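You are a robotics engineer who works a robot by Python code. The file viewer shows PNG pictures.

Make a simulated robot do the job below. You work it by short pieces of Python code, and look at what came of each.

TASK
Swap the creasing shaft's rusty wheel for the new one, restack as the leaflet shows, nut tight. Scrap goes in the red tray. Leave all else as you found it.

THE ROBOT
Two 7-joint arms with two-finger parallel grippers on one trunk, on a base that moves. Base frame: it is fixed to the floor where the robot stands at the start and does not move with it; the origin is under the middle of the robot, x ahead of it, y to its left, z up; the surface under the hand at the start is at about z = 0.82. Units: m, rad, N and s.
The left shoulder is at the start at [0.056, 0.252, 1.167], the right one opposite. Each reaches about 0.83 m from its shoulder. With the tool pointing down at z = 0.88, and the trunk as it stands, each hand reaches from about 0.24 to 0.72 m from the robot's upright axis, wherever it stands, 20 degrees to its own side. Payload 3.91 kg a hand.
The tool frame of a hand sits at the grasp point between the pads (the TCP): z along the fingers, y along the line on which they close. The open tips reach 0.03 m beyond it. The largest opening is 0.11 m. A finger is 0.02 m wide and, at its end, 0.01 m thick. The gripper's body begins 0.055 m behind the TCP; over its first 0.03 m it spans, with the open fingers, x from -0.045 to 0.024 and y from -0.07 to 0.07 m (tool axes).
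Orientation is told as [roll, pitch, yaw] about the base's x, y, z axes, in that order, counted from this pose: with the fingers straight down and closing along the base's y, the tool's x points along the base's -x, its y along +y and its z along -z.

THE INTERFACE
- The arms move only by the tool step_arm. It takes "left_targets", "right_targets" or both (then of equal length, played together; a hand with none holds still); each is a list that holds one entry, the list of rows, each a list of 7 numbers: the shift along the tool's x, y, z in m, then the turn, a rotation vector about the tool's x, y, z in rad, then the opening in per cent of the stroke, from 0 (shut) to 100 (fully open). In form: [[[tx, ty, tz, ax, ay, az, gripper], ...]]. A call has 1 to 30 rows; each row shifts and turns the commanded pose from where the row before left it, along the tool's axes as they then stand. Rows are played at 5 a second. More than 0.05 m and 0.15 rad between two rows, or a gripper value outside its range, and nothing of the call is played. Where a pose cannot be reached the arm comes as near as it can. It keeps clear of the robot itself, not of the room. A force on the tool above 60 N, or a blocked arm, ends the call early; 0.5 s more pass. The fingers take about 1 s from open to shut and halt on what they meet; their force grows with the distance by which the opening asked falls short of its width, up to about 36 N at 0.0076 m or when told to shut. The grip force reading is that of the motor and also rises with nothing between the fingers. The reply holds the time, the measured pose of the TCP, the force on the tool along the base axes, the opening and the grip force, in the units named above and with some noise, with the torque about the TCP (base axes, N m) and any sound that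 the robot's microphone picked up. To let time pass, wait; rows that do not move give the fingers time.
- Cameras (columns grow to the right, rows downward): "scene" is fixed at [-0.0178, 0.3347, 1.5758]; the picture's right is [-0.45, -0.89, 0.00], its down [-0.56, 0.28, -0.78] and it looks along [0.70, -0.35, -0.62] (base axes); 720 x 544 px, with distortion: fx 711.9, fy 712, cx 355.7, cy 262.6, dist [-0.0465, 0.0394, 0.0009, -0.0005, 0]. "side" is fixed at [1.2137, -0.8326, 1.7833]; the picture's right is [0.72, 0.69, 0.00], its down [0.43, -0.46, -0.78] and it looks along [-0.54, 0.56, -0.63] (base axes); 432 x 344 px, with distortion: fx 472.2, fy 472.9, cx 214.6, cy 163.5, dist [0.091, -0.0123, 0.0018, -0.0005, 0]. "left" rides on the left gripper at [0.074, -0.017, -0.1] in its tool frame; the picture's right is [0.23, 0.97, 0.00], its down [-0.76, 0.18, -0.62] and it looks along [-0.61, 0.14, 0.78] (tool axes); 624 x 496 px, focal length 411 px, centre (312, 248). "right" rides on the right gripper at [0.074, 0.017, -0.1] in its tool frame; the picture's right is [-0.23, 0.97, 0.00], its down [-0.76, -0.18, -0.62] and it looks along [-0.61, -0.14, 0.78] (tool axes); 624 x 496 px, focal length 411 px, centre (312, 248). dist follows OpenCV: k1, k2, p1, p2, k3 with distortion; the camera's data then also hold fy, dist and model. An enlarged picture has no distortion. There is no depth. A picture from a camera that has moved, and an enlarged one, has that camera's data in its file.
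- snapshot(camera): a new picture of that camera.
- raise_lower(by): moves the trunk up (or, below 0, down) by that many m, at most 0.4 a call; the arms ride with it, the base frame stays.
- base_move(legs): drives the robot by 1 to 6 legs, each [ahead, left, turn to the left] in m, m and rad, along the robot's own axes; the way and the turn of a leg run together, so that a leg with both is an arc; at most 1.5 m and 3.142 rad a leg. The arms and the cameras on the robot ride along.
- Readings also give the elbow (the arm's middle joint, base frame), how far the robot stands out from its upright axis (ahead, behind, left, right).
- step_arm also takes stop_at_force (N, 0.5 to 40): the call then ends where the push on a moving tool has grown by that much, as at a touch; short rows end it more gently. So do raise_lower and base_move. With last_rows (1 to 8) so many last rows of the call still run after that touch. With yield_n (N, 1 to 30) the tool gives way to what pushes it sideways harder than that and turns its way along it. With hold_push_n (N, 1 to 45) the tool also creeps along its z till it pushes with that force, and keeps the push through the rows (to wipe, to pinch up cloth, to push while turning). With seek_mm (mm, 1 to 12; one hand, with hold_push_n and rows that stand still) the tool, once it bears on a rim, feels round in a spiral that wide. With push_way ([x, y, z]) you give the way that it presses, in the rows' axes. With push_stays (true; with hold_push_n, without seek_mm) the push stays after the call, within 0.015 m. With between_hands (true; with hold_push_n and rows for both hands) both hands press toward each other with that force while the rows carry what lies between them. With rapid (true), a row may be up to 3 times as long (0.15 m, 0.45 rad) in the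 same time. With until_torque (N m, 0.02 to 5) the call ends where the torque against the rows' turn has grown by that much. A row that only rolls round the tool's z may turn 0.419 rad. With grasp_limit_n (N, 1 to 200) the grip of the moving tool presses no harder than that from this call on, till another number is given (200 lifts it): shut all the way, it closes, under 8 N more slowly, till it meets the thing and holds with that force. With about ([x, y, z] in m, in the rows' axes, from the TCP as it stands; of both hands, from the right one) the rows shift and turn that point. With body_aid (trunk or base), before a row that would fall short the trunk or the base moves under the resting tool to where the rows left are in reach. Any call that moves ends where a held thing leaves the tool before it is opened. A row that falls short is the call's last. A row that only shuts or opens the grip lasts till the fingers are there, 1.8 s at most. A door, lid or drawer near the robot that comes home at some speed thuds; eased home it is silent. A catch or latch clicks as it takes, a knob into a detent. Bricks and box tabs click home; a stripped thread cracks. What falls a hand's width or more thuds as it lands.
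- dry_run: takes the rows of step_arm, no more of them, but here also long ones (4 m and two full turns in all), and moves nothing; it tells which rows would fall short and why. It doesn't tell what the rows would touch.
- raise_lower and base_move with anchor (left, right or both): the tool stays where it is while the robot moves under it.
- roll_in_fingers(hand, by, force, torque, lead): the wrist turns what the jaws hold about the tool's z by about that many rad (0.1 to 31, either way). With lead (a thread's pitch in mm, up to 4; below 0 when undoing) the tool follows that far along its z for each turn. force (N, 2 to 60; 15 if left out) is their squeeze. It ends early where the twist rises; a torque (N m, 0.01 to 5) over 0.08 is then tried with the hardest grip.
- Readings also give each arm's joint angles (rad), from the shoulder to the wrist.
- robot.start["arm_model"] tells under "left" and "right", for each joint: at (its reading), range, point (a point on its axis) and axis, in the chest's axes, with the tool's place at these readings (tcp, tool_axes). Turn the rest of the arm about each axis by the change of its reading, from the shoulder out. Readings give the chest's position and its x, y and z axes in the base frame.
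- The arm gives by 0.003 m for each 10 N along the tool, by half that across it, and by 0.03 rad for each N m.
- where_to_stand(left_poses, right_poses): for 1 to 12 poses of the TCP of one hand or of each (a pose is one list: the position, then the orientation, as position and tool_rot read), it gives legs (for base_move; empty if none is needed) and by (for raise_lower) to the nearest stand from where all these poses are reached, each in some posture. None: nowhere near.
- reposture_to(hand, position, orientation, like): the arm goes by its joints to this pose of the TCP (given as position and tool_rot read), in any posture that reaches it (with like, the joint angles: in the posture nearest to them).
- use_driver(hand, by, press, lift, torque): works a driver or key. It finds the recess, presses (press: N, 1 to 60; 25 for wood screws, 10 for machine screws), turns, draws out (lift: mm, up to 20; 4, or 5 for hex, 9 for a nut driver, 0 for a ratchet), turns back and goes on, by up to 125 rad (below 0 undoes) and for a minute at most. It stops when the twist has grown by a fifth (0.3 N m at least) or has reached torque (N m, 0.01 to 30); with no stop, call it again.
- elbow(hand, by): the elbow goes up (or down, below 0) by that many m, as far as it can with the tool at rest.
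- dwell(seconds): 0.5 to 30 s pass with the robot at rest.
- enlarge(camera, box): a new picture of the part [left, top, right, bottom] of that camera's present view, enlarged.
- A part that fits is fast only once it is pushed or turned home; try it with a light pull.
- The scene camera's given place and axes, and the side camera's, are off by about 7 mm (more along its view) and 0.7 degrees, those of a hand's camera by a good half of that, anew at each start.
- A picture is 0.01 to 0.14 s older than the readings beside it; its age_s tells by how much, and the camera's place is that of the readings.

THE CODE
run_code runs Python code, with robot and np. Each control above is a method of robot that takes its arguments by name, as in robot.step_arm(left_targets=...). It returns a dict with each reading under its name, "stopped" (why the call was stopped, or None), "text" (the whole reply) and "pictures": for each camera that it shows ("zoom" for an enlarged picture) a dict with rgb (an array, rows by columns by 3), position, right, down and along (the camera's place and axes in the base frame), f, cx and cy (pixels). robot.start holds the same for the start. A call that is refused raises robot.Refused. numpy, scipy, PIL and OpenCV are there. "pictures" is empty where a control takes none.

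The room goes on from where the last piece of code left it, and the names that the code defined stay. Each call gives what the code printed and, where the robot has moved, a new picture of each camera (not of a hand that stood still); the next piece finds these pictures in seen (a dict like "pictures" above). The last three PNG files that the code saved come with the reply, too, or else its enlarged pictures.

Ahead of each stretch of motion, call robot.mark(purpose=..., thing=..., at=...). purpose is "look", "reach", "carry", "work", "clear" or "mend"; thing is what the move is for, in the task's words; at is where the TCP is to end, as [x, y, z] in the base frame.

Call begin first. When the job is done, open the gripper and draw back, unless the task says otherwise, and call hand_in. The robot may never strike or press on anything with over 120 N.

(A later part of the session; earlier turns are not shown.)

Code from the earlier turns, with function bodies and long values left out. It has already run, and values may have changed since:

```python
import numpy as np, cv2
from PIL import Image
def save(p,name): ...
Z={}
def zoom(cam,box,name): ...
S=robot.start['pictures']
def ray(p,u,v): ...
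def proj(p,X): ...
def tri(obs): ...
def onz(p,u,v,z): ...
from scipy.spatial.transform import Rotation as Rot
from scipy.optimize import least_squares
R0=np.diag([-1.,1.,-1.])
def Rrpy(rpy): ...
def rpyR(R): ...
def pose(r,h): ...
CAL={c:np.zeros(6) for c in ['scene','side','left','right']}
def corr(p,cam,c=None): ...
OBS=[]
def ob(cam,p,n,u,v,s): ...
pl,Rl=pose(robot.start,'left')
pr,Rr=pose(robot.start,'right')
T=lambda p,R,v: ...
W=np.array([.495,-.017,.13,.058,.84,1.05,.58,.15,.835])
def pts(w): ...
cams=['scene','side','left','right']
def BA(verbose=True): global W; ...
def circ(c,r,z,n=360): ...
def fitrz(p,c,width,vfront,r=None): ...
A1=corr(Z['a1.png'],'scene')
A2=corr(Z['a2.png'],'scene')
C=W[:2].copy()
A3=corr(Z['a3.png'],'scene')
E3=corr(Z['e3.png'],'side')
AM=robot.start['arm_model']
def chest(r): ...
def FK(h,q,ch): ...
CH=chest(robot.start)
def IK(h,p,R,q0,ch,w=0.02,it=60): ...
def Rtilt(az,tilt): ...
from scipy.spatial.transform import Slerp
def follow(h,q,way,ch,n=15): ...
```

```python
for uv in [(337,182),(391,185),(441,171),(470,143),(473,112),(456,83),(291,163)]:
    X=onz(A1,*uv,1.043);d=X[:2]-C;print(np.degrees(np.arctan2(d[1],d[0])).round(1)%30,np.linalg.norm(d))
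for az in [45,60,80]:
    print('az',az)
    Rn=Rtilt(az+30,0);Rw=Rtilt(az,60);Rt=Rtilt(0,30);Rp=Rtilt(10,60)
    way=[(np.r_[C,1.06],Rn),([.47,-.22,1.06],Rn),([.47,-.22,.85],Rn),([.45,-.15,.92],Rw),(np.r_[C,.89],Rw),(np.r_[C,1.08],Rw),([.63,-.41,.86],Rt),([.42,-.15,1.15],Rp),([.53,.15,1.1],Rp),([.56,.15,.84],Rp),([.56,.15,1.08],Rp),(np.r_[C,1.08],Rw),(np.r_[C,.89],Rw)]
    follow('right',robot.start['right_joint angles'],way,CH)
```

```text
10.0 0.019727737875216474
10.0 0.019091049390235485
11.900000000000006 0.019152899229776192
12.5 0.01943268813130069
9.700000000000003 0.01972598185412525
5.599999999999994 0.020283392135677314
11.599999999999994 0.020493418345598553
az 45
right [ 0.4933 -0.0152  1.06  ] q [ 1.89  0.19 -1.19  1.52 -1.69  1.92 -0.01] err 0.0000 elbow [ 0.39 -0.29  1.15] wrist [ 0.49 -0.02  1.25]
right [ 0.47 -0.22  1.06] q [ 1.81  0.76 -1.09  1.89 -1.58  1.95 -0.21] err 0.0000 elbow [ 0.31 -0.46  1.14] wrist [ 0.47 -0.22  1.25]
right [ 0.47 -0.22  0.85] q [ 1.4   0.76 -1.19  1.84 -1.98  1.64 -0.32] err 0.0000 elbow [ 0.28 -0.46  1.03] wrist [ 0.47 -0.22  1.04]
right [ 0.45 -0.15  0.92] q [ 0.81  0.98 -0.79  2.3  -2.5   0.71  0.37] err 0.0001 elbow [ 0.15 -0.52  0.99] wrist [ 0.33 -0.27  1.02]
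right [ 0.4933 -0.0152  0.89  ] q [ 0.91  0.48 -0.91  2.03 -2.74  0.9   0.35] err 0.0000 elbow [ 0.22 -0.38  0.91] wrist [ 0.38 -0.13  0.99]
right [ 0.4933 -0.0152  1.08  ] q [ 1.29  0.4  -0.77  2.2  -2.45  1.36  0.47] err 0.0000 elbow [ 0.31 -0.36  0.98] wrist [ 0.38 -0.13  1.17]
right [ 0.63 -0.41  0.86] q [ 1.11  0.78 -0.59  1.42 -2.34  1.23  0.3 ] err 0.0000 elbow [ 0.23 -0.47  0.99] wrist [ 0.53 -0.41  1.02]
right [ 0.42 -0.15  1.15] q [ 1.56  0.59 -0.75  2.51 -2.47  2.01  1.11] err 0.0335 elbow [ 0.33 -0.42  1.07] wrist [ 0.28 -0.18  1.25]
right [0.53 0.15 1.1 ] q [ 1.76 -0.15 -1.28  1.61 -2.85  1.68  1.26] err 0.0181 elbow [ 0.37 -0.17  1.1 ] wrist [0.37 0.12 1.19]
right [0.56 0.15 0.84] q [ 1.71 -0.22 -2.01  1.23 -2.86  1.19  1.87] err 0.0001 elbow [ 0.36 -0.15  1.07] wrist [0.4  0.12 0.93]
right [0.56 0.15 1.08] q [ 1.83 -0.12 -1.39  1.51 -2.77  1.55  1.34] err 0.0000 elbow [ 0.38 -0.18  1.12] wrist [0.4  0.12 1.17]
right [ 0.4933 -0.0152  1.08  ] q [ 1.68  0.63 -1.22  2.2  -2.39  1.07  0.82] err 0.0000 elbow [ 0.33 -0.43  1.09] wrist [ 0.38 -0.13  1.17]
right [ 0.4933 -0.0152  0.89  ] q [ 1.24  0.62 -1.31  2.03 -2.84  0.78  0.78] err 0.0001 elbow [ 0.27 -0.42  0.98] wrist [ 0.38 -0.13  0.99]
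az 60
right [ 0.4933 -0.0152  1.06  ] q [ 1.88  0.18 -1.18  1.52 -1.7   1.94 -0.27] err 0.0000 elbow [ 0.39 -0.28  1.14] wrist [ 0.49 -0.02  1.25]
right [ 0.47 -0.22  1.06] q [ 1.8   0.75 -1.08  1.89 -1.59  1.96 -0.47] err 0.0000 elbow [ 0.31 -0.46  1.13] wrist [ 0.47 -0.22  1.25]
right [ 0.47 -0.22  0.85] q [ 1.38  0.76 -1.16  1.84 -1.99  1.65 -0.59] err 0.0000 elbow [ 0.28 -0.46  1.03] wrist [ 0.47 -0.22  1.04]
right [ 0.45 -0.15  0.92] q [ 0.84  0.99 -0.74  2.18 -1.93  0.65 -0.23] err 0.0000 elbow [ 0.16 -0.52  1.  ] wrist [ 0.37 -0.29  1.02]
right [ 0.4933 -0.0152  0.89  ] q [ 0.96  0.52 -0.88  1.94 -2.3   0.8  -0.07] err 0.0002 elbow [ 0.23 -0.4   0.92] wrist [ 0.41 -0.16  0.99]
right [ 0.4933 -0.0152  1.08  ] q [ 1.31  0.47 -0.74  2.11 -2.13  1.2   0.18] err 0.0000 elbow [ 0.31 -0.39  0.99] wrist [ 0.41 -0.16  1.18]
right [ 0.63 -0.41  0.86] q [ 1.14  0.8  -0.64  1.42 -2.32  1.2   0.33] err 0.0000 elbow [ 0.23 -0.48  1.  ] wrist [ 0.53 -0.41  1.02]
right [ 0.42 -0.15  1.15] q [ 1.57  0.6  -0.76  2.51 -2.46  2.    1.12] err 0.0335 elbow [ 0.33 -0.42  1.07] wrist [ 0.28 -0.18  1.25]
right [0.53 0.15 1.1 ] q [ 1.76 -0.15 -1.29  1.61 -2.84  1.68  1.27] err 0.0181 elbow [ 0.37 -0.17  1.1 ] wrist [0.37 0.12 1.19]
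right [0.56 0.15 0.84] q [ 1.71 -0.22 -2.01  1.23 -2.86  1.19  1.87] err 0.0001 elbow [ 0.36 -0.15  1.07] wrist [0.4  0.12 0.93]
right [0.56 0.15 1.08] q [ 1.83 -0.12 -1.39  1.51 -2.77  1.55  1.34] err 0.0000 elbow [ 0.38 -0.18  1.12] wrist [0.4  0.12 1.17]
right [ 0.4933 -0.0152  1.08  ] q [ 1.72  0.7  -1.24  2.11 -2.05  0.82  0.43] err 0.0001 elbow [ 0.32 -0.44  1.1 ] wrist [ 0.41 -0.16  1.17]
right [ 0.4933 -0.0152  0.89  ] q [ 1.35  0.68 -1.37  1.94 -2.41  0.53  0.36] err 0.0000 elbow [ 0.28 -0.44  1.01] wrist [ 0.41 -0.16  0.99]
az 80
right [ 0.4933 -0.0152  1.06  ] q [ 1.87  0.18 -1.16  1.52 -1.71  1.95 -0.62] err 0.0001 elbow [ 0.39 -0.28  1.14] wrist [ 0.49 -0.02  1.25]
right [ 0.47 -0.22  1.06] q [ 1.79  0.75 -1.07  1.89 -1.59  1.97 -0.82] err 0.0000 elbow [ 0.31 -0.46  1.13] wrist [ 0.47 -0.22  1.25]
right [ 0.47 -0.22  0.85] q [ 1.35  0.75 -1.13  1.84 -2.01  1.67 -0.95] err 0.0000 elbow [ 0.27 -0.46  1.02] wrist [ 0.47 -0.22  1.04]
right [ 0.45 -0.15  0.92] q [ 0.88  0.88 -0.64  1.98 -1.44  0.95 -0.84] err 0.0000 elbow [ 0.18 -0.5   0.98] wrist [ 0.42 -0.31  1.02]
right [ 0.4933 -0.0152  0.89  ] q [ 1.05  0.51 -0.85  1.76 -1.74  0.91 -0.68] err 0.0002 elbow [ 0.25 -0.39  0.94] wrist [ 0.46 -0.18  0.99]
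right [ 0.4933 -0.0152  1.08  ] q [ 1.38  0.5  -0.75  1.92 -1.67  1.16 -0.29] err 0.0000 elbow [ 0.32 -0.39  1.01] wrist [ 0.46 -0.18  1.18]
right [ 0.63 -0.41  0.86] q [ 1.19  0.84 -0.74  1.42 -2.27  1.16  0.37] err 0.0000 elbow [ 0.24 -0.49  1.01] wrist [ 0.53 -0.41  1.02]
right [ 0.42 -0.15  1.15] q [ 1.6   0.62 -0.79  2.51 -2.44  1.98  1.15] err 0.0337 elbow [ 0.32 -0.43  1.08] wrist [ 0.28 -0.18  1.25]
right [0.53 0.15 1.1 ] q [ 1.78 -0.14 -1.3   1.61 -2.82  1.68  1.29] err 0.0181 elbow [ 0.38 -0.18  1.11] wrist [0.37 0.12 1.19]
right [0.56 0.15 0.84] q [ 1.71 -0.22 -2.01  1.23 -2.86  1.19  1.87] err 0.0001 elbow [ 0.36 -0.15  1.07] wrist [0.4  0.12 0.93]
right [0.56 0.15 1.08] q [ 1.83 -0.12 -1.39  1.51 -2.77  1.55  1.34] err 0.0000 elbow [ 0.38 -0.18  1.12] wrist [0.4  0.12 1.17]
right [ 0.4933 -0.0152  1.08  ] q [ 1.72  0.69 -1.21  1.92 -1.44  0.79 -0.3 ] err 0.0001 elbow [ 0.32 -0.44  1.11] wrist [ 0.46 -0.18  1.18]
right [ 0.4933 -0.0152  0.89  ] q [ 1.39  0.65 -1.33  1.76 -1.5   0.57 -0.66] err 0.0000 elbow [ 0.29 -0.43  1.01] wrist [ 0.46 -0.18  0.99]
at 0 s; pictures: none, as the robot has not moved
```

```python
LAST=robot.start
CMD={h:pose(LAST,h) for h in ['left','right']}
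for h in CMD: CMD[h]=(CMD[h][0],R0.copy())
def torows(start,poses):
    p,R=start;rows=[]
    for p1,R1,g in poses:
        rows.append([float(v) for v in np.r_[R.T@(np.array(p1)-p),Rot.from_matrix(R.T@R1).as_rotvec(),g]]);p,R=np.array(p1,float),R1
    return rows
def dry(h,way,g=80):
    r=robot.dry_run(**{h+'_targets':[torows(CMD[h],[(p,R,g) for p,R in way])]});print(r['text'])
for azp in [10,25]:
    Rn=Rtilt(85,0);Rw=Rtilt(65,60);Rt=Rtilt(20,30);Rp=Rtilt(azp,60)
    way=[(np.r_[C,1.06],Rn),([.47,-.22,1.06],Rn),([.47,-.22,.85],Rn),([.45,-.15,.92],Rw),(np.r_[C,.89],Rw),(np.r_[C,1.08],Rw),([.63,-.41,.86],Rt),([.55,-.15,1.1],Rw),([.56,.14,1.09],Rp),([.56,.145,.843],Rp),([.56,.145,1.08],Rp),(np.r_[C,1.08],Rw),(np.r_[C,.89],Rw)]
    dry('right',way)
    follow('right',robot.start['right_joint angles'],way,CH)
R=Rtilt(-90,90);g=np.r_[C,.897]
dry('left',[([.45,.2,1.05],Rtilt(-120,50)),(g-.1*R[:,2],R),(g,R),(g+[0,0,.18],R),([.48,.33,1.07],R)])
```

```text
right hand would fall short: row 9, 11 (row 9: the arm would meet the other arm; short by 0.01 m and 0.035 rad; another posture of the arm reaches the last pose; with body_aid the robot looks for a place from which the rows are in reach)
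right [ 0.4933 -0.0152  1.06  ] q [ 1.88  0.18 -1.18  1.52 -1.69  1.93 -0.18] err 0.0000 elbow [ 0.39 -0.29  1.15] wrist [ 0.49 -0.02  1.25]
right [ 0.47 -0.22  1.06] q [ 1.81  0.75 -1.09  1.89 -1.58  1.96 -0.38] err 0.0000 elbow [ 0.31 -0.46  1.14] wrist [ 0.47 -0.22  1.25]
right [ 0.47 -0.22  0.85] q [ 1.38  0.76 -1.17  1.84 -1.99  1.64 -0.5 ] err 0.0000 elbow [ 0.28 -0.46  1.03] wrist [ 0.47 -0.22  1.04]
right [ 0.45 -0.15  0.92] q [ 0.89  1.   -0.77  2.13 -1.75  0.67 -0.41] err 0.0000 elbow [ 0.17 -0.52  1.  ] wrist [ 0.38 -0.3   1.02]
right [ 0.4933 -0.0152  0.89  ] q [ 1.01  0.55 -0.92  1.91 -2.14  0.77 -0.21] err 0.0002 elbow [ 0.24 -0.41  0.93] wrist [ 0.42 -0.16  0.99]
right [ 0.4933 -0.0152  1.08  ] q [ 1.35  0.51 -0.78  2.07 -2.    1.14  0.08] err 0.0000 elbow [ 0.31 -0.4   1.01] wrist [ 0.42 -0.16  1.18]
right [ 0.63 -0.41  0.86] q [ 1.2   0.86 -0.73  1.33 -2.02  1.11 -0.12] err 0.0000 elbow [ 0.24 -0.49  1.02] wrist [ 0.54 -0.44  1.02]
right [ 0.55 -0.15  1.1 ] q [ 1.34  0.74 -0.58  1.87 -1.6   1.16 -0.32] err 0.0000 elbow [ 0.28 -0.46  1.03] wrist [ 0.48 -0.3   1.2 ]
right [0.56 0.14 1.09] q [ 1.74 -0.12 -1.27  1.55 -2.86  1.6   1.22] err 0.0001 elbow [ 0.37 -0.18  1.1 ] wrist [0.4  0.11 1.18]
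right [0.56  0.145 0.843] q [ 1.72 -0.2  -2.01  1.26 -2.86  1.2   1.88] err 0.0001 elbow [ 0.36 -0.16  1.07] wrist [0.4  0.12 0.94]
right [0.56  0.145 1.08 ] q [ 1.83 -0.11 -1.39  1.53 -2.76  1.55  1.34] err 0.0000 elbow [ 0.38 -0.19  1.12] wrist [0.4  0.12 1.17]
right [ 0.4933 -0.0152  1.08  ] q [ 1.74  0.71 -1.26  2.07 -1.9   0.76  0.26] err 0.0001 elbow [ 0.32 -0.45  1.11] wrist [ 0.42 -0.16  1.17]
right [ 0.4933 -0.0152  0.89  ] q [ 1.4   0.69 -1.42  1.91 -2.19  0.46  0.15] err 0.0000 elbow [ 0.29 -0.44  1.02] wrist [ 0.42 -0.16  0.99]
every row is in reach
right [ 0.4933 -0.0152  1.06  ] q [ 1.88  0.18 -1.18  1.52 -1.69  1.93 -0.18] err 0.0000 elbow [ 0.39 -0.29  1.15] wrist [ 0.49 -0.02  1.25]
right [ 0.47 -0.22  1.06] q [ 1.81  0.75 -1.09  1.89 -1.58  1.96 -0.38] err 0.0000 elbow [ 0.31 -0.46  1.14] wrist [ 0.47 -0.22  1.25]
right [ 0.47 -0.22  0.85] q [ 1.38  0.76 -1.17  1.84 -1.99  1.64 -0.5 ] err 0.0000 elbow [ 0.28 -0.46  1.03] wrist [ 0.47 -0.22  1.04]
right [ 0.45 -0.15  0.92] q [ 0.89  1.   -0.77  2.13 -1.75  0.67 -0.41] err 0.0000 elbow [ 0.17 -0.52  1.  ] wrist [ 0.38 -0.3   1.02]
right [ 0.4933 -0.0152  0.89  ] q [ 1.01  0.55 -0.92  1.91 -2.14  0.77 -0.21] err 0.0002 elbow [ 0.24 -0.41  0.93] wrist [ 0.42 -0.16  0.99]
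right [ 0.4933 -0.0152  1.08  ] q [ 1.35  0.51 -0.78  2.07 -2.    1.14  0.08] err 0.0000 elbow [ 0.31 -0.4   1.01] wrist [ 0.42 -0.16  1.18]
right [ 0.63 -0.41  0.86] q [ 1.2   0.86 -0.73  1.33 -2.02  1.11 -0.12] err 0.0000 elbow [ 0.24 -0.49  1.02] wrist [ 0.54 -0.44  1.02]
right [ 0.55 -0.15  1.1 ] q [ 1.34  0.74 -0.58  1.87 -1.6   1.16 -0.32] err 0.0000 elbow [ 0.28 -0.46  1.03] wrist [ 0.48 -0.3   1.2 ]
right [0.56 0.14 1.09] q [ 1.62 -0.05 -1.13  1.64 -2.83  1.42  0.94] err 0.0000 elbow [ 0.37 -0.21  1.06] wrist [0.41 0.07 1.18]
right [0.56  0.145 0.843] q [ 1.92 -0.19 -2.26  1.36 -2.86  0.91  2.05] err 0.0002 elbow [ 0.38 -0.17  1.13] wrist [0.41 0.08 0.94]
right [0.56  0.145 1.08 ] q [ 2.25 -0.   -1.83  1.63 -2.42  1.05  1.59] err 0.0002 elbow [ 0.38 -0.22  1.25] wrist [0.41 0.08 1.17]
right [ 0.4933 -0.0152  1.08  ] q [ 2.53  0.61 -2.2   2.07 -2.27  0.13  1.04] err 0.0002 elbow [ 0.31 -0.42  1.3 ] wrist [ 0.42 -0.16  1.17]
right [ 0.4933 -0.0152  0.89  ] q [ 1.79  0.66 -1.9   1.91 -2.68  0.24  0.89] err 0.0000 elbow [ 0.33 -0.43  1.1 ] wrist [ 0.42 -0.16  0.98]
every row is in reach
at 0 s; pictures: scene, side
```

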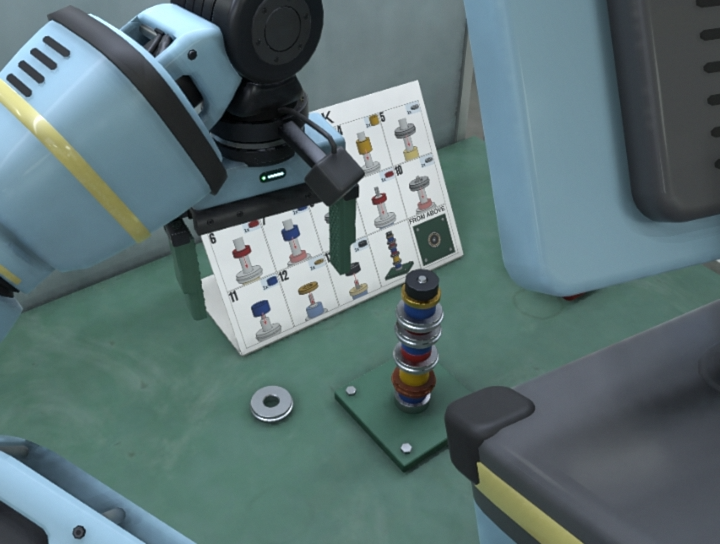

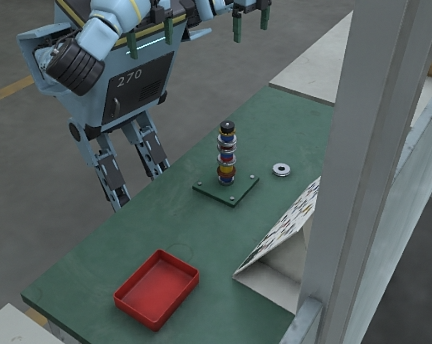

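```python
from scipy.interpolate import CubicSpline, PchipInterpolator
from scipy.spatial.transform import RotationSpline
GR={'left':100.,'right':100.}
LOG=[]
def plan(h,way,v=.04,w=.13,nmin=2,ramp=.3):
    """way: list of (p,R,g); smooth path with soft start and end"""
    P=[CMD[h][0]]+[np.array(a[0],float) for a in way];Rs=[CMD[h][1]]+[a[1] for a in way];G=[GR[h]]+[a[2] for a in way]
    d=[max(np.linalg.norm(P[i+1]-P[i])/v,np.linalg.norm(Rot.from_matrix(Rs[i].T@Rs[i+1]).as_rotvec())/w,1e-3) for i in range(len(way))]
    s=np.r_[0,np.cumsum(d)]
    fp=PchipInterpolator(s,np.array(P)) ; fg=PchipInterpolator(s,G)
    rv=np.array([Rot.from_matrix(Rs[0].T@R).as_rotvec() for R in Rs]);fr=PchipInterpolator(s,rv)
    u=np.linspace(0,s[-1],400);pp=fp(u);rr=Rot.from_rotvec(fr(u))
    dl=np.maximum(np.linalg.norm(np.diff(pp,axis=0),axis=1)/v,(rr[:-1].inv()*rr[1:]).magnitude()/w)+1e-9
    L=np.r_[0,np.cumsum(dl)]
    nr=min(3.,L[-1]) if ramp is not None else 0
    n=max(nmin,int(np.ceil(L[-1]+nr)))
    t=np.linspace(0,1,1001);a=min(.5,max(nr,1e-6)/n)
    vel=np.clip(np.minimum(t,1-t)/a,0,1);c=np.cumsum(vel);c=(c-c[0])/(c[-1]-c[0])
    uu=np.interp(np.interp(np.arange(1,n+1)/n,t,c)*L[-1],L,u)
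    return [(fp(x),Rs[0]@Rot.from_rotvec(fr(x)).as_matrix(),float(np.clip(fg(x),0,100))) for x in uu]
def show(r,hs=('left','right')):
    print('t',r['time'],'stopped',r['stopped'])
    for h in hs:
        if h+'_position' not in r: continue
        p,R=pose(r,h)
        print(' ',h,p,'dp(mm)',((p-CMD[h][0])*1000).round(1),'dR',Rot.from_matrix(R@CMD[h][1].T).as_rotvec().round(3),'F',r[h+'_ft_force'],'T',r[h+'_torque'],'open',r[h+'_opening'],'gf',r[h+'_finger_force'])
def play(h,poses,quiet=False,**kw):
    global LAST
    for i in range(0,len(poses),30):
        ps=poses[i:i+30]
        r=robot.step_arm(**{h+'_targets':[torows(CMD[h],ps)]},**kw);LAST=r;LOG.append(r['text'])
        if r['stopped']:
            CMD[h]=pose(r,h);print(r['text']);return r
        CMD[h]=(np.array(ps[-1][0]),ps[-1][1]);GR[h]=ps[-1][2]
    if not quiet: show(r,(h,))
    return r
def move(h,way,v=.04,w=.13,nmin=2,**kw): return play(h,plan(h,way,v,w,nmin),**kw)
def sim(h,poses,every=3):
    q=LAST[h+'_joint angles'];ch=chest(LAST)
    for i,(p,R,g) in enumerate(poses):
        q,e=IK(h,p,R,q,ch);P=FK(h,q,ch)[2]
        tips=np.array([p+R@[a,b*(g*.00055+.01),.03] for a in(-.01,.01) for b in(-1,1)])
        if i%every==0 or i==len(poses)-1: print(i,p.round(3),'q',q.round(2),'e%.3f'%e,'elb',P[3].round(2),'wr',P[5].round(2),'tipz %.3f'%tips[:,2].min(),'tip-shaft %.3f'%np.linalg.norm(tips[:,:2]-C,axis=1).min())
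RL=Rtilt(-90,90)
way=[([.47,.19,1.0],Rot.from_rotvec(Rot.from_matrix(RL@R0.T).as_rotvec()*.8).as_matrix()@R0,80),([C[0],.115,.90],RL,62)]
ps=plan('left',way);sim('left',ps)
print(robot.dry_run(left_targets=[torows(CMD['left'],ps)])['text'])
robot.mark(purpose='reach',thing='yellow spacer under the stack',at=[float(C[0]),.115,.90])
r=play('left',ps);print(r['text'])
```

```text
0 [0.383 0.202 1.229] q [ 2.39  0.76 -1.25  1.92  2.1  -1.99  1.33] e0.000 elb [0.29 0.46 1.28] wr [0.39 0.2  1.42] tipz 1.198 tip-shaft 0.182
3 [0.398 0.201 1.206] q [ 2.21  0.8  -1.16  1.84  2.16 -1.94  1.45] e0.000 elb [0.3  0.47 1.23] wr [0.43 0.24 1.39] tipz 1.165 tip-shaft 0.169
6 [0.417 0.2   1.163] q [ 1.99  0.87 -1.1   1.79  2.22 -1.78  1.54] e0.000 elb [0.29 0.49 1.18] wr [0.47 0.28 1.32] tipz 1.115 tip-shaft 0.159
9 [0.437 0.198 1.107] q [ 1.77  0.95 -1.08  1.75  2.3  -1.57  1.56] e0.000 elb [0.27 0.51 1.13] wr [0.5  0.33 1.23] tipz 1.061 tip-shaft 0.153
12 [0.457 0.193 1.043] q [ 1.53  0.98 -1.08  1.69  2.42 -1.35  1.51] e0.000 elb [0.25 0.51 1.09] wr [0.51 0.36 1.12] tipz 1.006 tip-shaft 0.156
15 [0.478 0.177 0.971] q [ 1.28  0.93 -1.05  1.59  2.58 -1.15  1.43] e0.000 elb [0.23 0.5  1.04] wr [0.51 0.36 1.  ] tipz 0.949 tip-shaft 0.155
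18 [0.492 0.119 0.905] q [ 1.1   0.75 -1.03  1.48  2.65 -0.98  1.36] e0.000 elb [0.23 0.46 0.98] wr [0.49 0.31 0.91] tipz 0.894 tip-shaft 0.112
19 [0.493 0.115 0.9  ] q [ 1.09  0.73 -1.02  1.47  2.66 -0.97  1.36] e0.000 elb [0.23 0.46 0.97] wr [0.49 0.31 0.9 ] tipz 0.890 tip-shaft 0.109
every row is in reach
t 4.5 stopped None
  left [0.4944 0.1151 0.8982] dp(mm) [ 1.1  0.1 -1.8] dR [-0.005  0.002 -0.002] F [-0.2, -0.5, 1.1] T [0.0, 0.0, -0.01] open 0.069 gf 0.1
time: 4.5
left_position: [0.4944, 0.1151, 0.8982]
left_tool_rot: [2.769, 1.565, -1.945]
left_ft_force: [-0.2, -0.5, 1.1]
left_torque: [0.0, 0.0, -0.01]
left_opening: 0.069
left_finger_force: 0.1
left_joint angles: [1.047, 0.705, -0.948, 1.452, 2.592, -1.005, 1.391]
left_elbow: [0.2279, 0.4493, 0.9632]
right_position: [0.2846, -0.0917, 1.2507]
right_tool_rot: [0.0, -0.002, 0.001]
right_ft_force: [0.2, 0.7, -0.1]
right_torque: [0.0, 0.04, 0.01]
right_opening: 0.1102
right_finger_force: 0.0
right_joint angles: [2.337, 0.389, -0.983, 2.026, -0.899, 2.009, -1.248]
right_elbow: [0.347, -0.3567, 1.2903]
left joints allow a turn about the tool's z of: [4.712, -1.745]
trunk travel left (down, up): [-0.428, 0.086]
robot x, y, heading: [0.003, -0.0032, 0.001]
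stands out: [0.551, 0.28, 0.529, 0.428]
chest position: [0.0369, 0.0001, 1.1756]
chest axes: [[0.9159, 0.0, -0.4015], [0.0, 1.0, 0.0], [0.4015, 0.0, 0.9159]]
at 4 s; pictures: scene, left, side
```

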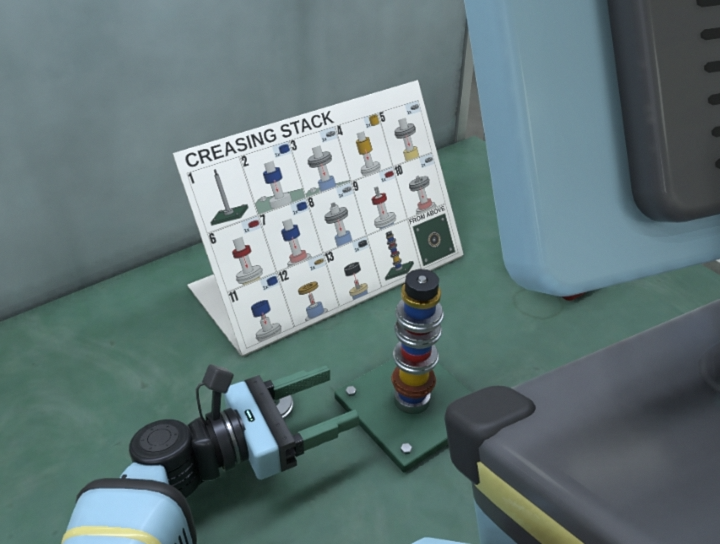

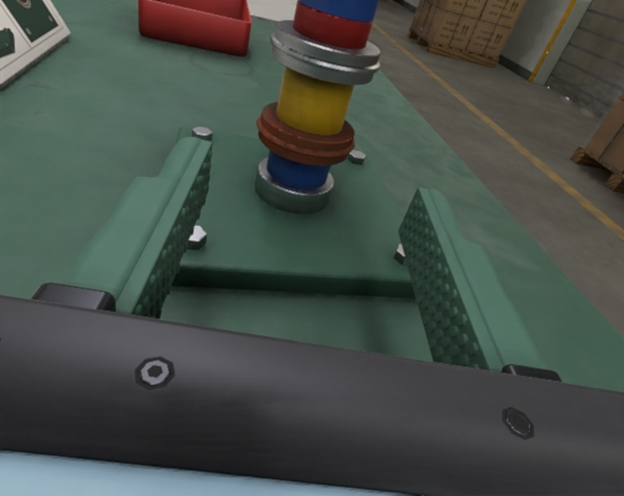

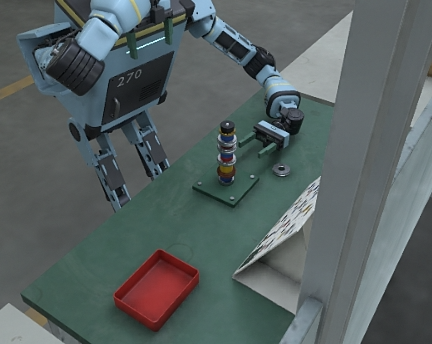

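```python
R1=LAST
zoom('scene',[170,75,470,360],'f1.png')
zoom('scene',[265,355,385,455],'f2.png')
zoom('left',[170,40,430,280],'f3.png')
print(proj(corr(Z['f3.png'],'left'),np.array([pts(W)[k] for k in ['FR','NR','FL','NL']])))
p,R=pose(R1,'left');o=R1['left_opening']/2
print(proj(corr(Z['f2.png'],'scene'),np.array([T(p,R,[a,b*o,.03]) for a in(.01,-.01) for b in(-1,1)])))
```

```text
f1.png 1358.1 428.5 360.1 (546, 720, 3)
f2.png 3870.9 527.1 -502.8 (546, 720, 3)
f3.png 848.8 336.8 429.9 (496, 624, 3)
[[101.0676 195.4852]
 [423.8251 242.6802]
 [ 77.8476 411.1764]
 [527.0205 446.6065]]
[[393.6713  74.78  ]
 [530.0829 286.7812]
 [395.6408 133.6599]
 [530.1428 345.835 ]]
at 4 s; pictures: f1.png, f2.png, f3.png
```

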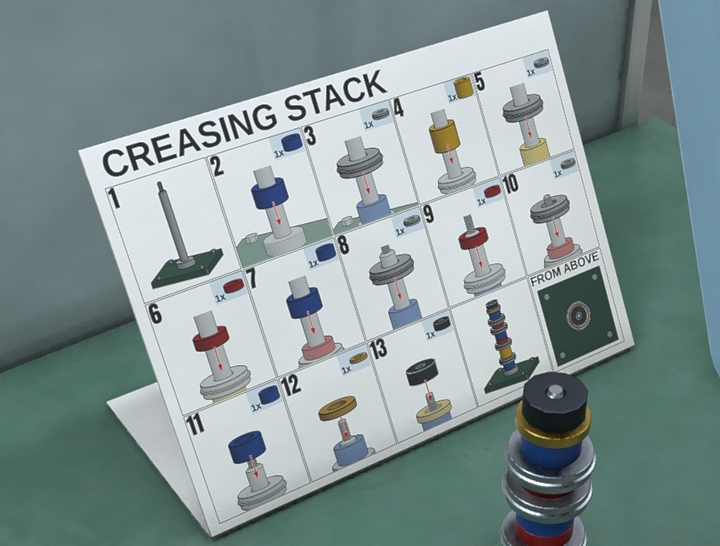

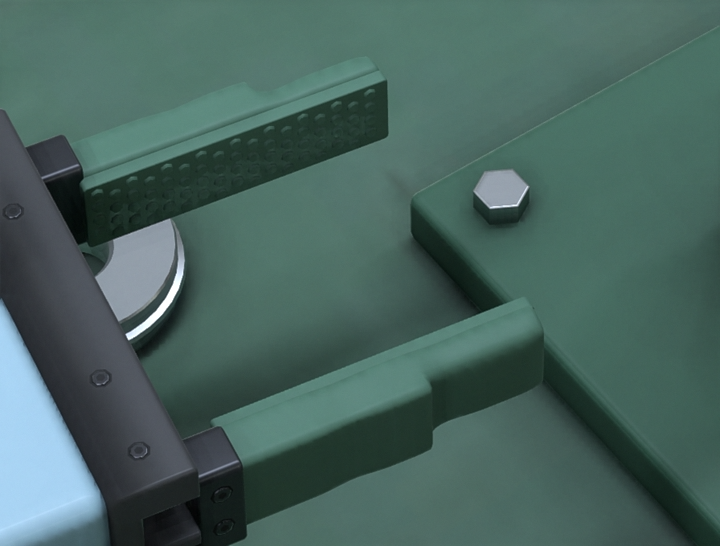

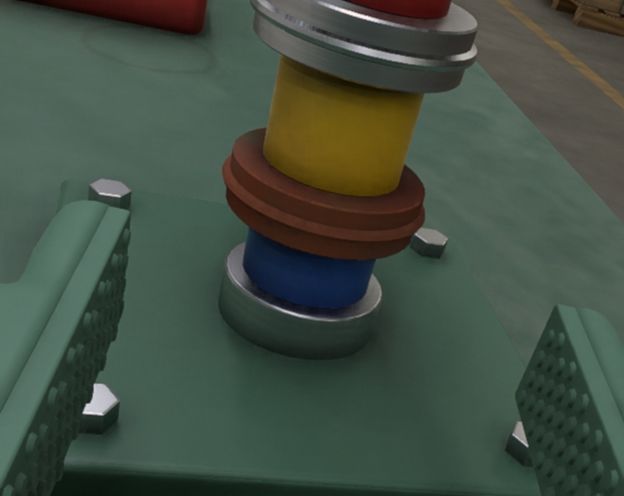

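```python
ob('left',Z['f3.png'],'FR',110,187,1.5);ob('left',Z['f3.png'],'NR',429,236,1.5);ob('left',Z['f3.png'],'FL',96,399,3)
ob('scene',Z['f2.png'],T(p,R,[.01,-o,.03]),388,79,4);ob('scene',Z['f2.png'],T(p,R,[-.01,-o,.03]),388,138,4);ob('scene',Z['f2.png'],T(p,R,[.01,o,.03]),527,296,4)
ob('scene',Z['f2.png'],'FL',501,188.5,2)
BA()
C=W[:2].copy()
def overlay(p,cam,curves,name):
    q=corr(p,cam);im=np.ascontiguousarray(p['rgb'].copy())
    for X in curves:
        cv2.polylines(im,[(proj(q,X)*16).round().astype(np.int32)],False,(255,0,255),1,cv2.LINE_AA,4)
    Image.fromarray(im).save(name)
overlay(Z['f3.png'],'left',[circ(C,.024,.8345),circ(C,.024,.848),circ(C,.019,.882),circ(C,.027,.882),circ(C,.027,.868),circ(C,.027,.912)],'o1.png')
```

```text
scene tip [0.5 1.1] 2
side tip [-0.1 -0.3] 1.5
right tip [0.4 0.4] 1
scene wheel [-1.5 -0.5] 2
left wheel [-0.5 -0.6] 1
side wheel [-0.3  0.1] 1.5
scene NL [ 1.7 -0.6] 2
right NL [-0.2 -0. ] 1
left NL [-0.2  0. ] 1
scene FL [-0.1 -0.3] 2
right FL [-0.4  0.1] 1
left FL [ 0.1 -0.5] 1
side FL [-0.2 -0.2] 1.5
right NR [ 0.1 -0.9] 1
left NR [0.1 0.5] 1
side NR [0.2 0.2] 1.5
right FR [0.2 0.5] 1
side FR [ 0.3 -0.3] 1.5
scene fin [-4.2  1.4] 6
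scene fin [-3.9  5. ] 6
scene fin [2.2 4.1] 6
side fin [0.5 0.5] 2
side fin [-0.5  0.4] 2
side fin [0.7 0.1] 2
side fin [0.4 0.4] 2
right fin [-1.9 -1.5] 4
right fin [-2.2 -1.8] 4
right fin [-2.1 -2.8] 4
right fin [0.5 2.8] 4
left fin [ 6.  -0.7] 4
left fin [6.1 1.8] 4
left fin [ 0.4 -2.9] 4
left fin [-2.   0.9] 4
left FR [-0.1  0.9] 1.5
left NR [ 1.4 -0.4] 1.5
left FL [-5.  -0.2] 3
scene fin [0.4 1. ] 4
scene fin [2.3 1. ] 4
scene fin [-1.9 -3.9] 4
scene FL [-0.1  0. ] 2
{'scene': array([ 0.0013,  0.0099,  0.0018, -0.0034,  0.007 , -0.0026]), 'side': array([ 0.0013, -0.0007,  0.0057,  0.0026,  0.0044,  0.0005]), 'left': array([ 0.0009, -0.0015,  0.0048,  0.0047, -0.0008, -0.0032]), 'right': array([-0.0026, -0.0018, -0.0058,  0.0007, -0.0009, -0.0001])}
W [ 0.492  -0.0155  0.1699  0.0576  0.843   1.0466  0.5756  0.151   0.8351] 
sd [0.0005 0.0006 0.0029 0.0002 0.0007 0.0007 0.0009 0.0007 0.0011] cost 18.905998502705607
at 4 s; pictures: o1.png
```

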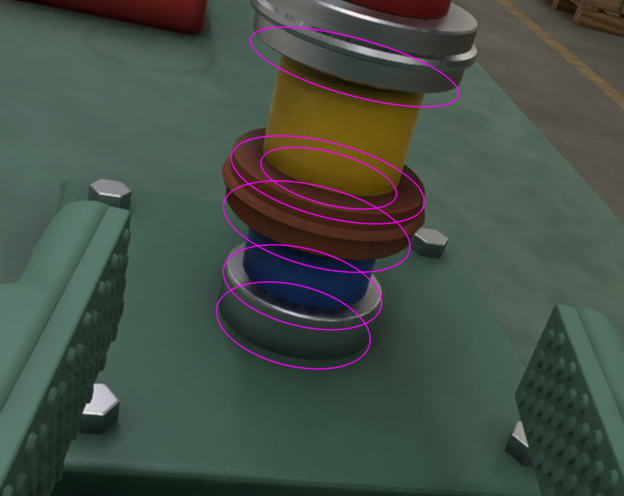

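```python
RN=Rtilt(85,0)
way=[([.47,-.024,1.15],Rtilt(92,0),60),(np.r_[C,1.095],RN,52)]
ps=plan('right',way);sim('right',ps)
print(robot.dry_run(right_targets=[torows(CMD['right'],ps)])['text'])
robot.mark(purpose='reach',thing='nut',at=[float(C[0]),float(C[1]),1.062])
r=play('right',ps);R2=r;print(r['text'])
zoom('scene',[360,210,490,320],'g1.png')
zoom('right',[190,90,440,290],'g2.png')
```

```text
0 [ 0.287 -0.091  1.251] q [ 2.34  0.39 -0.99  2.02 -0.9   2.01 -1.24] e0.000 elb [ 0.35 -0.36  1.29] wr [ 0.29 -0.09  1.44] tipz 1.221 tip-shaft 0.194
3 [ 0.315 -0.081  1.248] q [ 2.34  0.38 -1.05  1.94 -0.97  2.   -1.05] e0.000 elb [ 0.35 -0.35  1.29] wr [ 0.32 -0.08  1.44] tipz 1.218 tip-shaft 0.148
6 [ 0.356 -0.066  1.236] q [ 2.32  0.35 -1.12  1.83 -1.08  2.   -0.79] e0.000 elb [ 0.35 -0.34  1.29] wr [ 0.36 -0.07  1.43] tipz 1.206 tip-shaft 0.092
9 [ 0.401 -0.05   1.212] q [ 2.25  0.3  -1.17  1.72 -1.21  1.99 -0.54] e0.000 elb [ 0.37 -0.33  1.27] wr [ 0.4  -0.05  1.4 ] tipz 1.182 tip-shaft 0.043
12 [ 0.453 -0.031  1.168] q [ 2.15  0.24 -1.2   1.58 -1.39  1.97 -0.31] e0.000 elb [ 0.38 -0.3   1.23] wr [ 0.45 -0.03  1.36] tipz 1.138 tip-shaft 0.005
15 [ 0.49  -0.016  1.101] q [ 2.01  0.19 -1.23  1.5  -1.57  1.92 -0.18] e0.000 elb [ 0.39 -0.29  1.19] wr [ 0.49 -0.02  1.29] tipz 1.071 tip-shaft 0.038
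16 [ 0.492 -0.015  1.095] q [ 2.    0.19 -1.23  1.5  -1.58  1.91 -0.18] e0.000 elb [ 0.39 -0.29  1.18] wr [ 0.49 -0.02  1.29] tipz 1.065 tip-shaft 0.040
every row is in reach
t 8.3 stopped None
  right [ 0.4917 -0.0152  1.0944] dp(mm) [-0.3  0.3 -0.6] dR [-0.003  0.001 -0.003] F [0.3, 0.6, -0.1] T [0.0, 0.02, 0.02] open 0.0583 gf 0.1
time: 8.3
left_position: [0.4958, 0.1154, 0.8986]
left_tool_rot: [-2.8, 1.569, -1.229]
left_ft_force: [0.6, -0.5, 0.1]
left_torque: [-0.02, 0.0, 0.0]
left_opening: 0.069
left_finger_force: 0.0
left_joint angles: [1.056, 0.712, -0.948, 1.466, 2.588, -0.997, 1.4]
left_elbow: [0.2293, 0.4505, 0.9604]
right_position: [0.4917, -0.0152, 1.0944]
right_tool_rot: [-0.001, -0.003, -1.661]
right_ft_force: [0.3, 0.6, -0.1]
right_torque: [0.0, 0.02, 0.02]
right_opening: 0.0583
right_finger_force: 0.1
right_joint angles: [2.424, 0.213, -1.798, 1.497, -1.138, 1.487, -0.264]
right_elbow: [0.361, -0.2953, 1.2979]
right joints allow a turn about the tool's z of: [3.665, -2.793]
trunk travel left (down, up): [-0.428, 0.086]
robot x, y, heading: [0.003, -0.0032, 0.001]
stands out: [0.551, 0.28, 0.531, 0.362]
chest position: [0.0395, -0.0011, 1.1728]
chest axes: [[0.914, 0.0, -0.4058], [0.0, 1.0, 0.0], [0.4058, 0.0, 0.914]]
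g1.png 3531.9 15.3 261.4 (546, 720, 3)
g2.png 1018.5 304.6 391.8 (496, 624, 3)
at 8 s; pictures: scene, right, left, side, g1.png, g2.png
```

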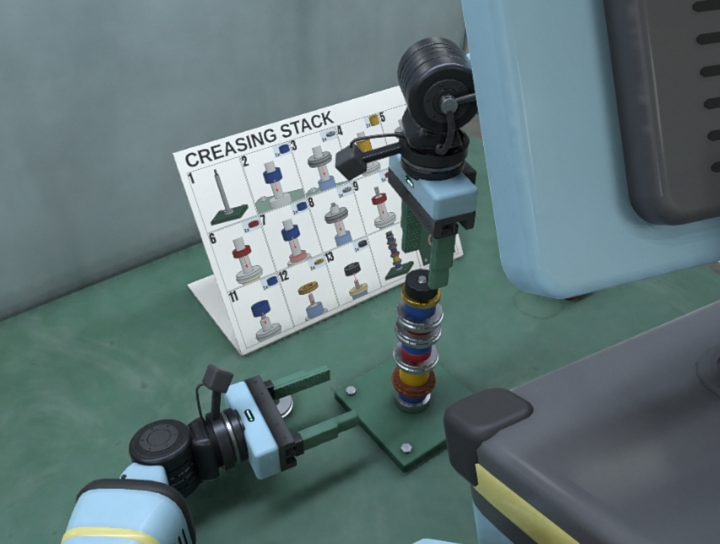

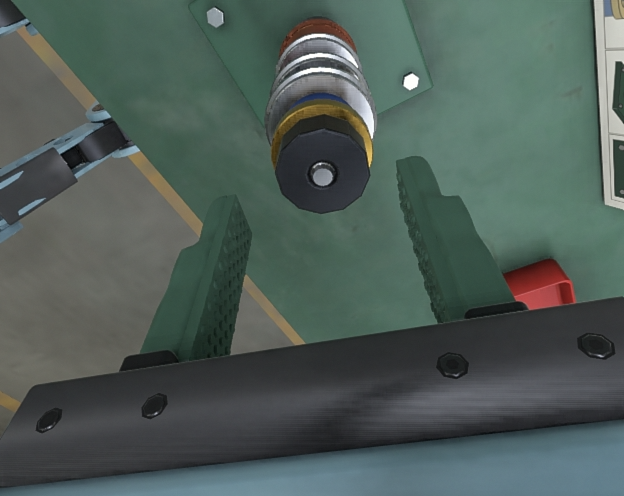

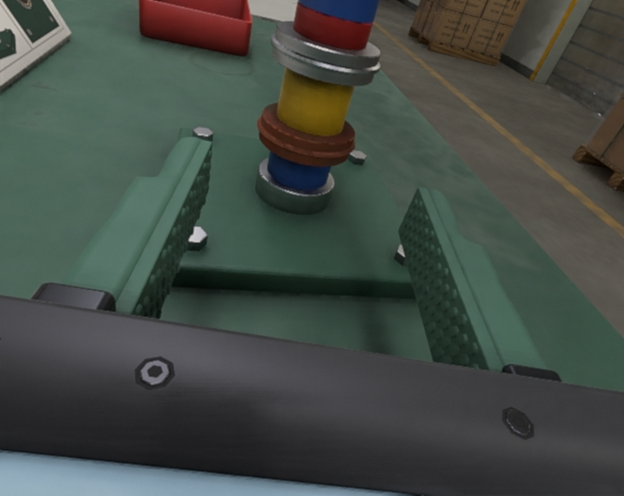

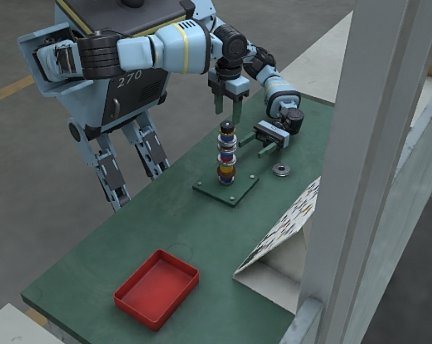

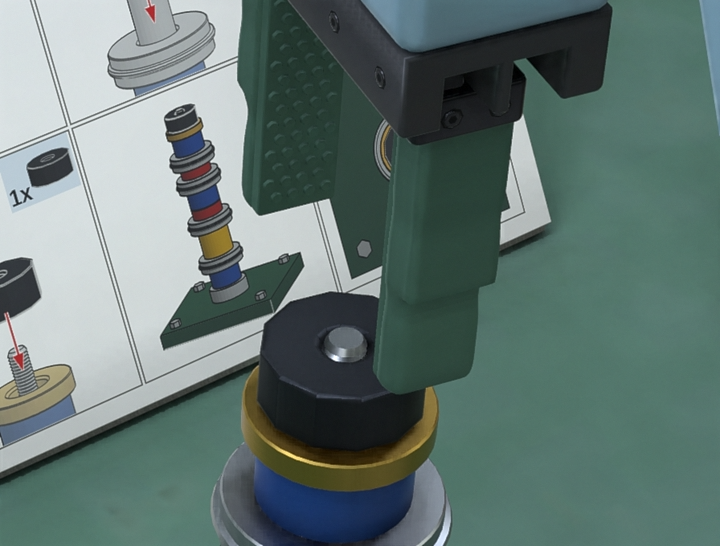

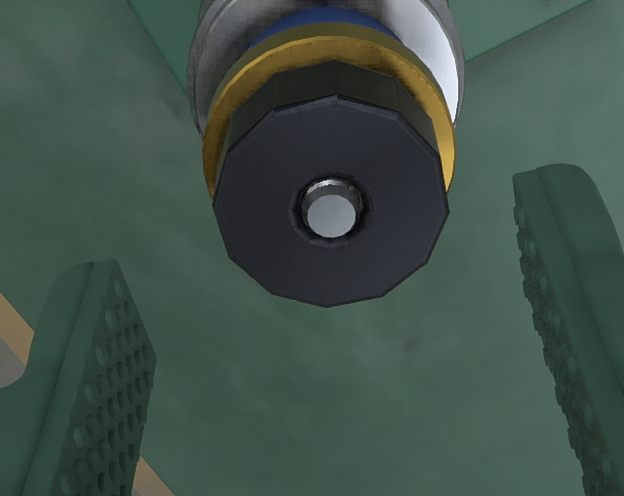

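```python
p,R=pose(R2,'right');o=R2['right_opening']/2
ob('right',Z['g2.png'],'tip',331,216,2);ob('right',seen['right'],'NR',215.5,17.5,1);ob('right',seen['right'],'FR',411,81,1)
ob('right',Z['g2.png'],T(p,R,[.01,o,.03]),513,174,5);ob('right',Z['g2.png'],T(p,R,[.01,-o,.03]),114,260,5);ob('right',Z['g2.png'],T(p,R,[-.01,-o,.03]),157,358,5)
ob('scene',Z['g1.png'],T(p,R,[.01,o,.03]),258,216,4);ob('scene',Z['g1.png'],T(p,R,[.01,-o,.03]),374,375,6);ob('scene',Z['g1.png'],'tip',346,339,2)
BA()
C=W[:2].copy()
A1=corr(Z['a1.png'],'scene');A2=corr(Z['a2.png'],'scene')
for n,pp,w,v,r in [('nut top',A1,203,186,None),('wash top',A1,238,266,None),('wash bot',A1,236,296,None),('w bot',A2,255,240,None),('yel bot',A2,176,309,None),('rust top',A2,250,340,None),('rust bot',A2,248,383,None),('collar bot',A2,215,473,None)]:
    print(n,fitrz(pp,C,w,v,r)*1000)
G2=corr(Z['g2.png'],'right')
for uv in [(336,96),(397,110),(440,155),(450,212),(429,263),(384,296),(328,307),(271,294),(228,258),(213,206)]:
    X=onz(G2,*uv,W[5]-.002);d=X[:2]-C;print(np.degrees(np.arctan2(d[1],d[0])).round(1)%30,np.linalg.norm(d).round(4),end=' | ')
```

```text
scene tip [-9.5 -6.4] 2
side tip [ 5.6 -6.4] 1.5
right tip [ 4.8 13.8] 1
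scene wheel [-5.8 -3.1] 2
left wheel [-1.2 -2.4] 1
side wheel [-3.   1.3] 1.5
scene NL [-18.1  -0.6] 2
right NL [5.2 0.1] 1
left NL [-0.5  6. ] 1
scene FL [3.6 2.7] 2
right FL [-15.9  -3.1] 1
left FL [-6.  -3.6] 1
side FL [-3.3  5.3] 1.5
right NR [  5.8 -18.7] 1
left NR [4.4 0.5] 1
side NR [ 8.5 -2.6] 1.5
right FR [-12.5 -17. ] 1
side FR [-2.2 -3.2] 1.5
scene fin [12.1  8.2] 6
scene fin [12.8 13.9] 6
scene fin [ 5.8 14.7] 6
side fin [-8.5  3. ] 2
side fin [-6.4  3. ] 2
side fin [-0.8  4.7] 2
side fin [0.6 5.1] 2
right fin [23.  14.9] 4
right fin [15.1 17.5] 4
right fin [-20.4   0.2] 4
right fin [-16.8  10.1] 4
left fin [-3.5  4. ] 4
left fin [-2.6  8.5] 4
left fin [5.7 3.4] 4
left fin [1.7 7.8] 4
left FR [-0.4 -4.8] 1.5
left NR [ 7.6 -2.7] 1.5
left FL [-9.1  2.6] 3
scene fin [27.9  8.8] 4
scene fin [29.4  9.2] 4
scene fin [25.7 11.1] 4
scene FL [4.1 3.3] 2
right tip [-26.2 -41.6] 2
right NR [55.7 96.8] 1
right FR [-10.9 -20.6] 1
right fin [43.1 17.8] 5
right fin [-9.5 -3.6] 5
right fin [-13.6  15. ] 5
scene fin [35.1  2.9] 4
scene fin [32.5  2.7] 6
scene tip [-8.8 -5.7] 2
{'scene': array([ 0.0025,  0.004 ,  0.0178, -0.0105, -0.0033, -0.0114]), 'side': array([ 0.0031, -0.0076,  0.0397,  0.0071,  0.0084, -0.0101]), 'left': array([-0.0008, -0.0065,  0.0106, -0.0092,  0.0123,  0.0006]), 'right': array([-0.0116, -0.0122,  0.0106, -0.0369,  0.0618, -0.0466])}
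W [ 0.4907 -0.0021  0.149   0.0538  0.8522  1.0563  0.5703  0.1587  0.8473] 
sd [0.0003 0.0003 0.0027 0.0001 0.0005 0.0005 0.0008 0.0005 0.001 ] cost 8248.993327012555
nut top [  18.5807 1053.0831]
wash top [  22.0721 1036.7562]
wash bot [  22.0184 1029.2623]
w bot [ 25.7741 926.6443]
yel bot [ 18.1765 897.3172]
rust top [ 25.8268 896.7151]
rust bot [ 25.8657 883.4466]
collar bot [ 22.944  851.0787]
24.299999999999997 0.0108 | 20.1 0.0143 | 21.1 0.0181 | 26.6 0.0214 | 5.200000000000003 0.0237 | 15.0 0.0243 | 24.700000000000003 0.0234 | 2.700000000000003 0.0212 | 8.800000000000011 0.018 | 10.900000000000006 0.0138 |
at 8 s; pictures: none, as the robot has not moved
```

```python
OBS=[(c,pp,'NL' if (isinstance(n,str) and u==215.5) else n,u,v,s) for c,pp,n,u,v,s in OBS]
BA()
C=W[:2].copy()
A1=corr(Z['a1.png'],'scene');A2=corr(Z['a2.png'],'scene')
for n,pp,w,v,r in [('nut top',A1,203,186,None),('wash top',A1,238,266,None),('wash bot',A1,236,296,None),('w bot',A2,255,240,None),('yel bot',A2,176,309,None),('rust top',A2,250,340,None),('rust bot',A2,248,383,None),('collar bot',A2,215,473,None)]:
    print(n,fitrz(pp,C,w,v,r)*1000)
G2=corr(Z['g2.png'],'right')
for uv in [(336,96),(397,110),(440,155),(450,212),(429,263),(384,296),(328,307),(271,294),(228,258),(213,206)]:
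    X=onz(G2,*uv,W[5]-.002);d=X[:2]-C;print((np.degrees(np.arctan2(d[1],d[0]))%30).round(1),np.linalg.norm(d).round(4),end=' | ')
```

```text
scene tip [1.5 1. ] 2
side tip [-0.3 -0.1] 1.5
right tip [-0.1  1.3] 1
scene wheel [-1.4 -0.6] 2
left wheel [-0.5 -0.7] 1
side wheel [-0.2  0.1] 1.5
scene NL [ 1.7 -0.7] 2
right NL [-0.3 -0. ] 1
left NL [-0.2  0.1] 1
scene FL [ 0.1 -0.4] 2
right FL [-0.1 -0.2] 1
left FL [ 0.1 -0.4] 1
side FL [-0.2 -0.2] 1.5
right NR [ 0.1 -0.6] 1
left NR [0.1 0.5] 1
side NR [0.2 0.2] 1.5
right FR [0.6 0.3] 1
side FR [ 0.2 -0.2] 1.5
scene fin [-4.1  1.6] 6
scene fin [-3.8  5.2] 6
scene fin [2.5 4.1] 6
side fin [0.8 0.3] 2
side fin [-0.3  0.2] 2
side fin [ 0.6 -0.2] 2
side fin [ 0.2 -0. ] 2
right fin [-3.1  2.4] 4
right fin [-3.1  1.5] 4
right fin [-1.7  1.2] 4
right fin [1.  6.1] 4
left fin [ 6.8 -0.8] 4
left fin [6.8 1.8] 4
left fin [ 1.5 -3. ] 4
left fin [-0.9  0.8] 4
left FR [-0.2  1. ] 1.5
left NR [ 1.  -0.3] 1.5
left FL [-5.8 -0.5] 3
scene fin [-0.6  1.7] 4
scene fin [1.3 1.7] 4
scene fin [-2.8 -3.2] 4
scene FL [ 0.2 -0.2] 2
right tip [-0.6 -1. ] 2
right NL [-0.8 -0.6] 1
right FR [-0.2  0.3] 1
right fin [-0.5 -3.1] 5
right fin [ 6.  -6.6] 5
right fin [5.3 0.1] 5
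scene fin [-2.7  1. ] 4
scene fin [-6.3 -5.1] 6
scene tip [0.3 0.4] 2
{'scene': array([ 0.0009,  0.0101,  0.0016, -0.0029,  0.0078, -0.0029]), 'side': array([ 0.0012, -0.0005,  0.0036,  0.0021,  0.0043,  0.0011]), 'left': array([ 0.0007, -0.0016,  0.0049,  0.0042, -0.0016, -0.003 ]), 'right': array([-0.002 , -0.0035, -0.0065, -0.0025, -0.0038,  0.0023])}
W [ 0.4925 -0.0162  0.1689  0.0577  0.8424  1.0462  0.5762  0.1504  0.8344] 
sd [0.0003 0.0003 0.0027 0.0001 0.0005 0.0005 0.0008 0.0005 0.001 ] cost 27.369092014352642
nut top [  19.2504 1044.6338]
wash top [  22.8634 1027.8039]
wash bot [  22.8056 1020.0945]
w bot [ 26.6615 914.6387]
yel bot [ 18.7944 884.6184]
rust top [ 26.7059 883.9421]
rust bot [ 26.7416 870.3409]
collar bot [ 23.7106 837.2034]
9.8 0.0196 | 11.2 0.0201 | 10.7 0.02 | 10.0 0.02 | 10.3 0.0202 | 11.1 0.0199 | 11.3 0.0196 | 10.4 0.0197 | 10.0 0.0199 | 9.9 0.0195 |
at 8 s; pictures: none, as the robot has not moved
```

```python
move('right',[(np.r_[C,1.0625],RN,42)],v=.015)
def grip(h,g,n=1,**kw): return play(h,[(CMD[h][0],CMD[h][1],g)]*n,**kw)
r=grip('right',0,4,grasp_limit_n=30)
print(r['text'])
zoom('scene',[360,240,490,340],'g1.png')
```

```text
t 9.9 stopped None
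  right [ 0.4921 -0.0156  1.0627] dp(mm) [-0.4  0.6  0.2] dR [ 0.003 -0.004 -0.003] F [0.2, -0.2, -0.6] T [0.0, 0.0, -0.03] open 0.0467 gf 0.0
t 11.3 stopped None
  right [ 0.4924 -0.0161  1.0622] dp(mm) [-0.1  0.1 -0.3] dR [ 0.003 -0.005 -0.004] F [6.1, 1.2, 0.5] T [-0.05, 0.19, 0.02] open 0.0384 gf 28.1
time: 11.3
left_position: [0.4963, 0.1155, 0.8981]
left_tool_rot: [2.72, 1.569, -1.993]
left_ft_force: [0.2, 0.6, 0.0]
left_mean force: [-0.16, -0.09, -0.08]
left_torque: [0.02, 0.01, 0.03]
left_opening: 0.069
left_finger_force: 0.1
left_joint angles: [1.054, 0.712, -0.948, 1.466, 2.588, -0.997, 1.398]
left_elbow: [0.2293, 0.4505, 0.9604]
right_position: [0.4924, -0.0161, 1.0622]
right_tool_rot: [0.005, 0.003, -1.662]
right_ft_force: [6.1, 1.2, 0.5]
right_mean force: [4.02, 0.58, 0.2]
right_torque: [-0.05, 0.19, 0.02]
right_opening: 0.0384
right_finger_force: 28.1
right_joint angles: [2.377, 0.222, -1.824, 1.538, -1.189, 1.428, -0.239]
right_elbow: [0.3644, -0.2961, 1.2846]
right joints allow a turn about the tool's z of: [3.665, -2.793]
trunk travel left (down, up): [-0.428, 0.086]
robot x, y, heading: [0.003, -0.0032, 0.001]
stands out: [0.551, 0.28, 0.531, 0.365]
chest position: [0.0402, -0.0001, 1.1733]
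chest axes: [[0.9137, 0.0, -0.4063], [0.0, 1.0, -0.0001], [0.4063, 0.0001, 0.9137]]
g1.png 3883.9 -19.0 123.6 (546, 720, 3)
at 11 s; pictures: scene, right, left, side, g1.png
```

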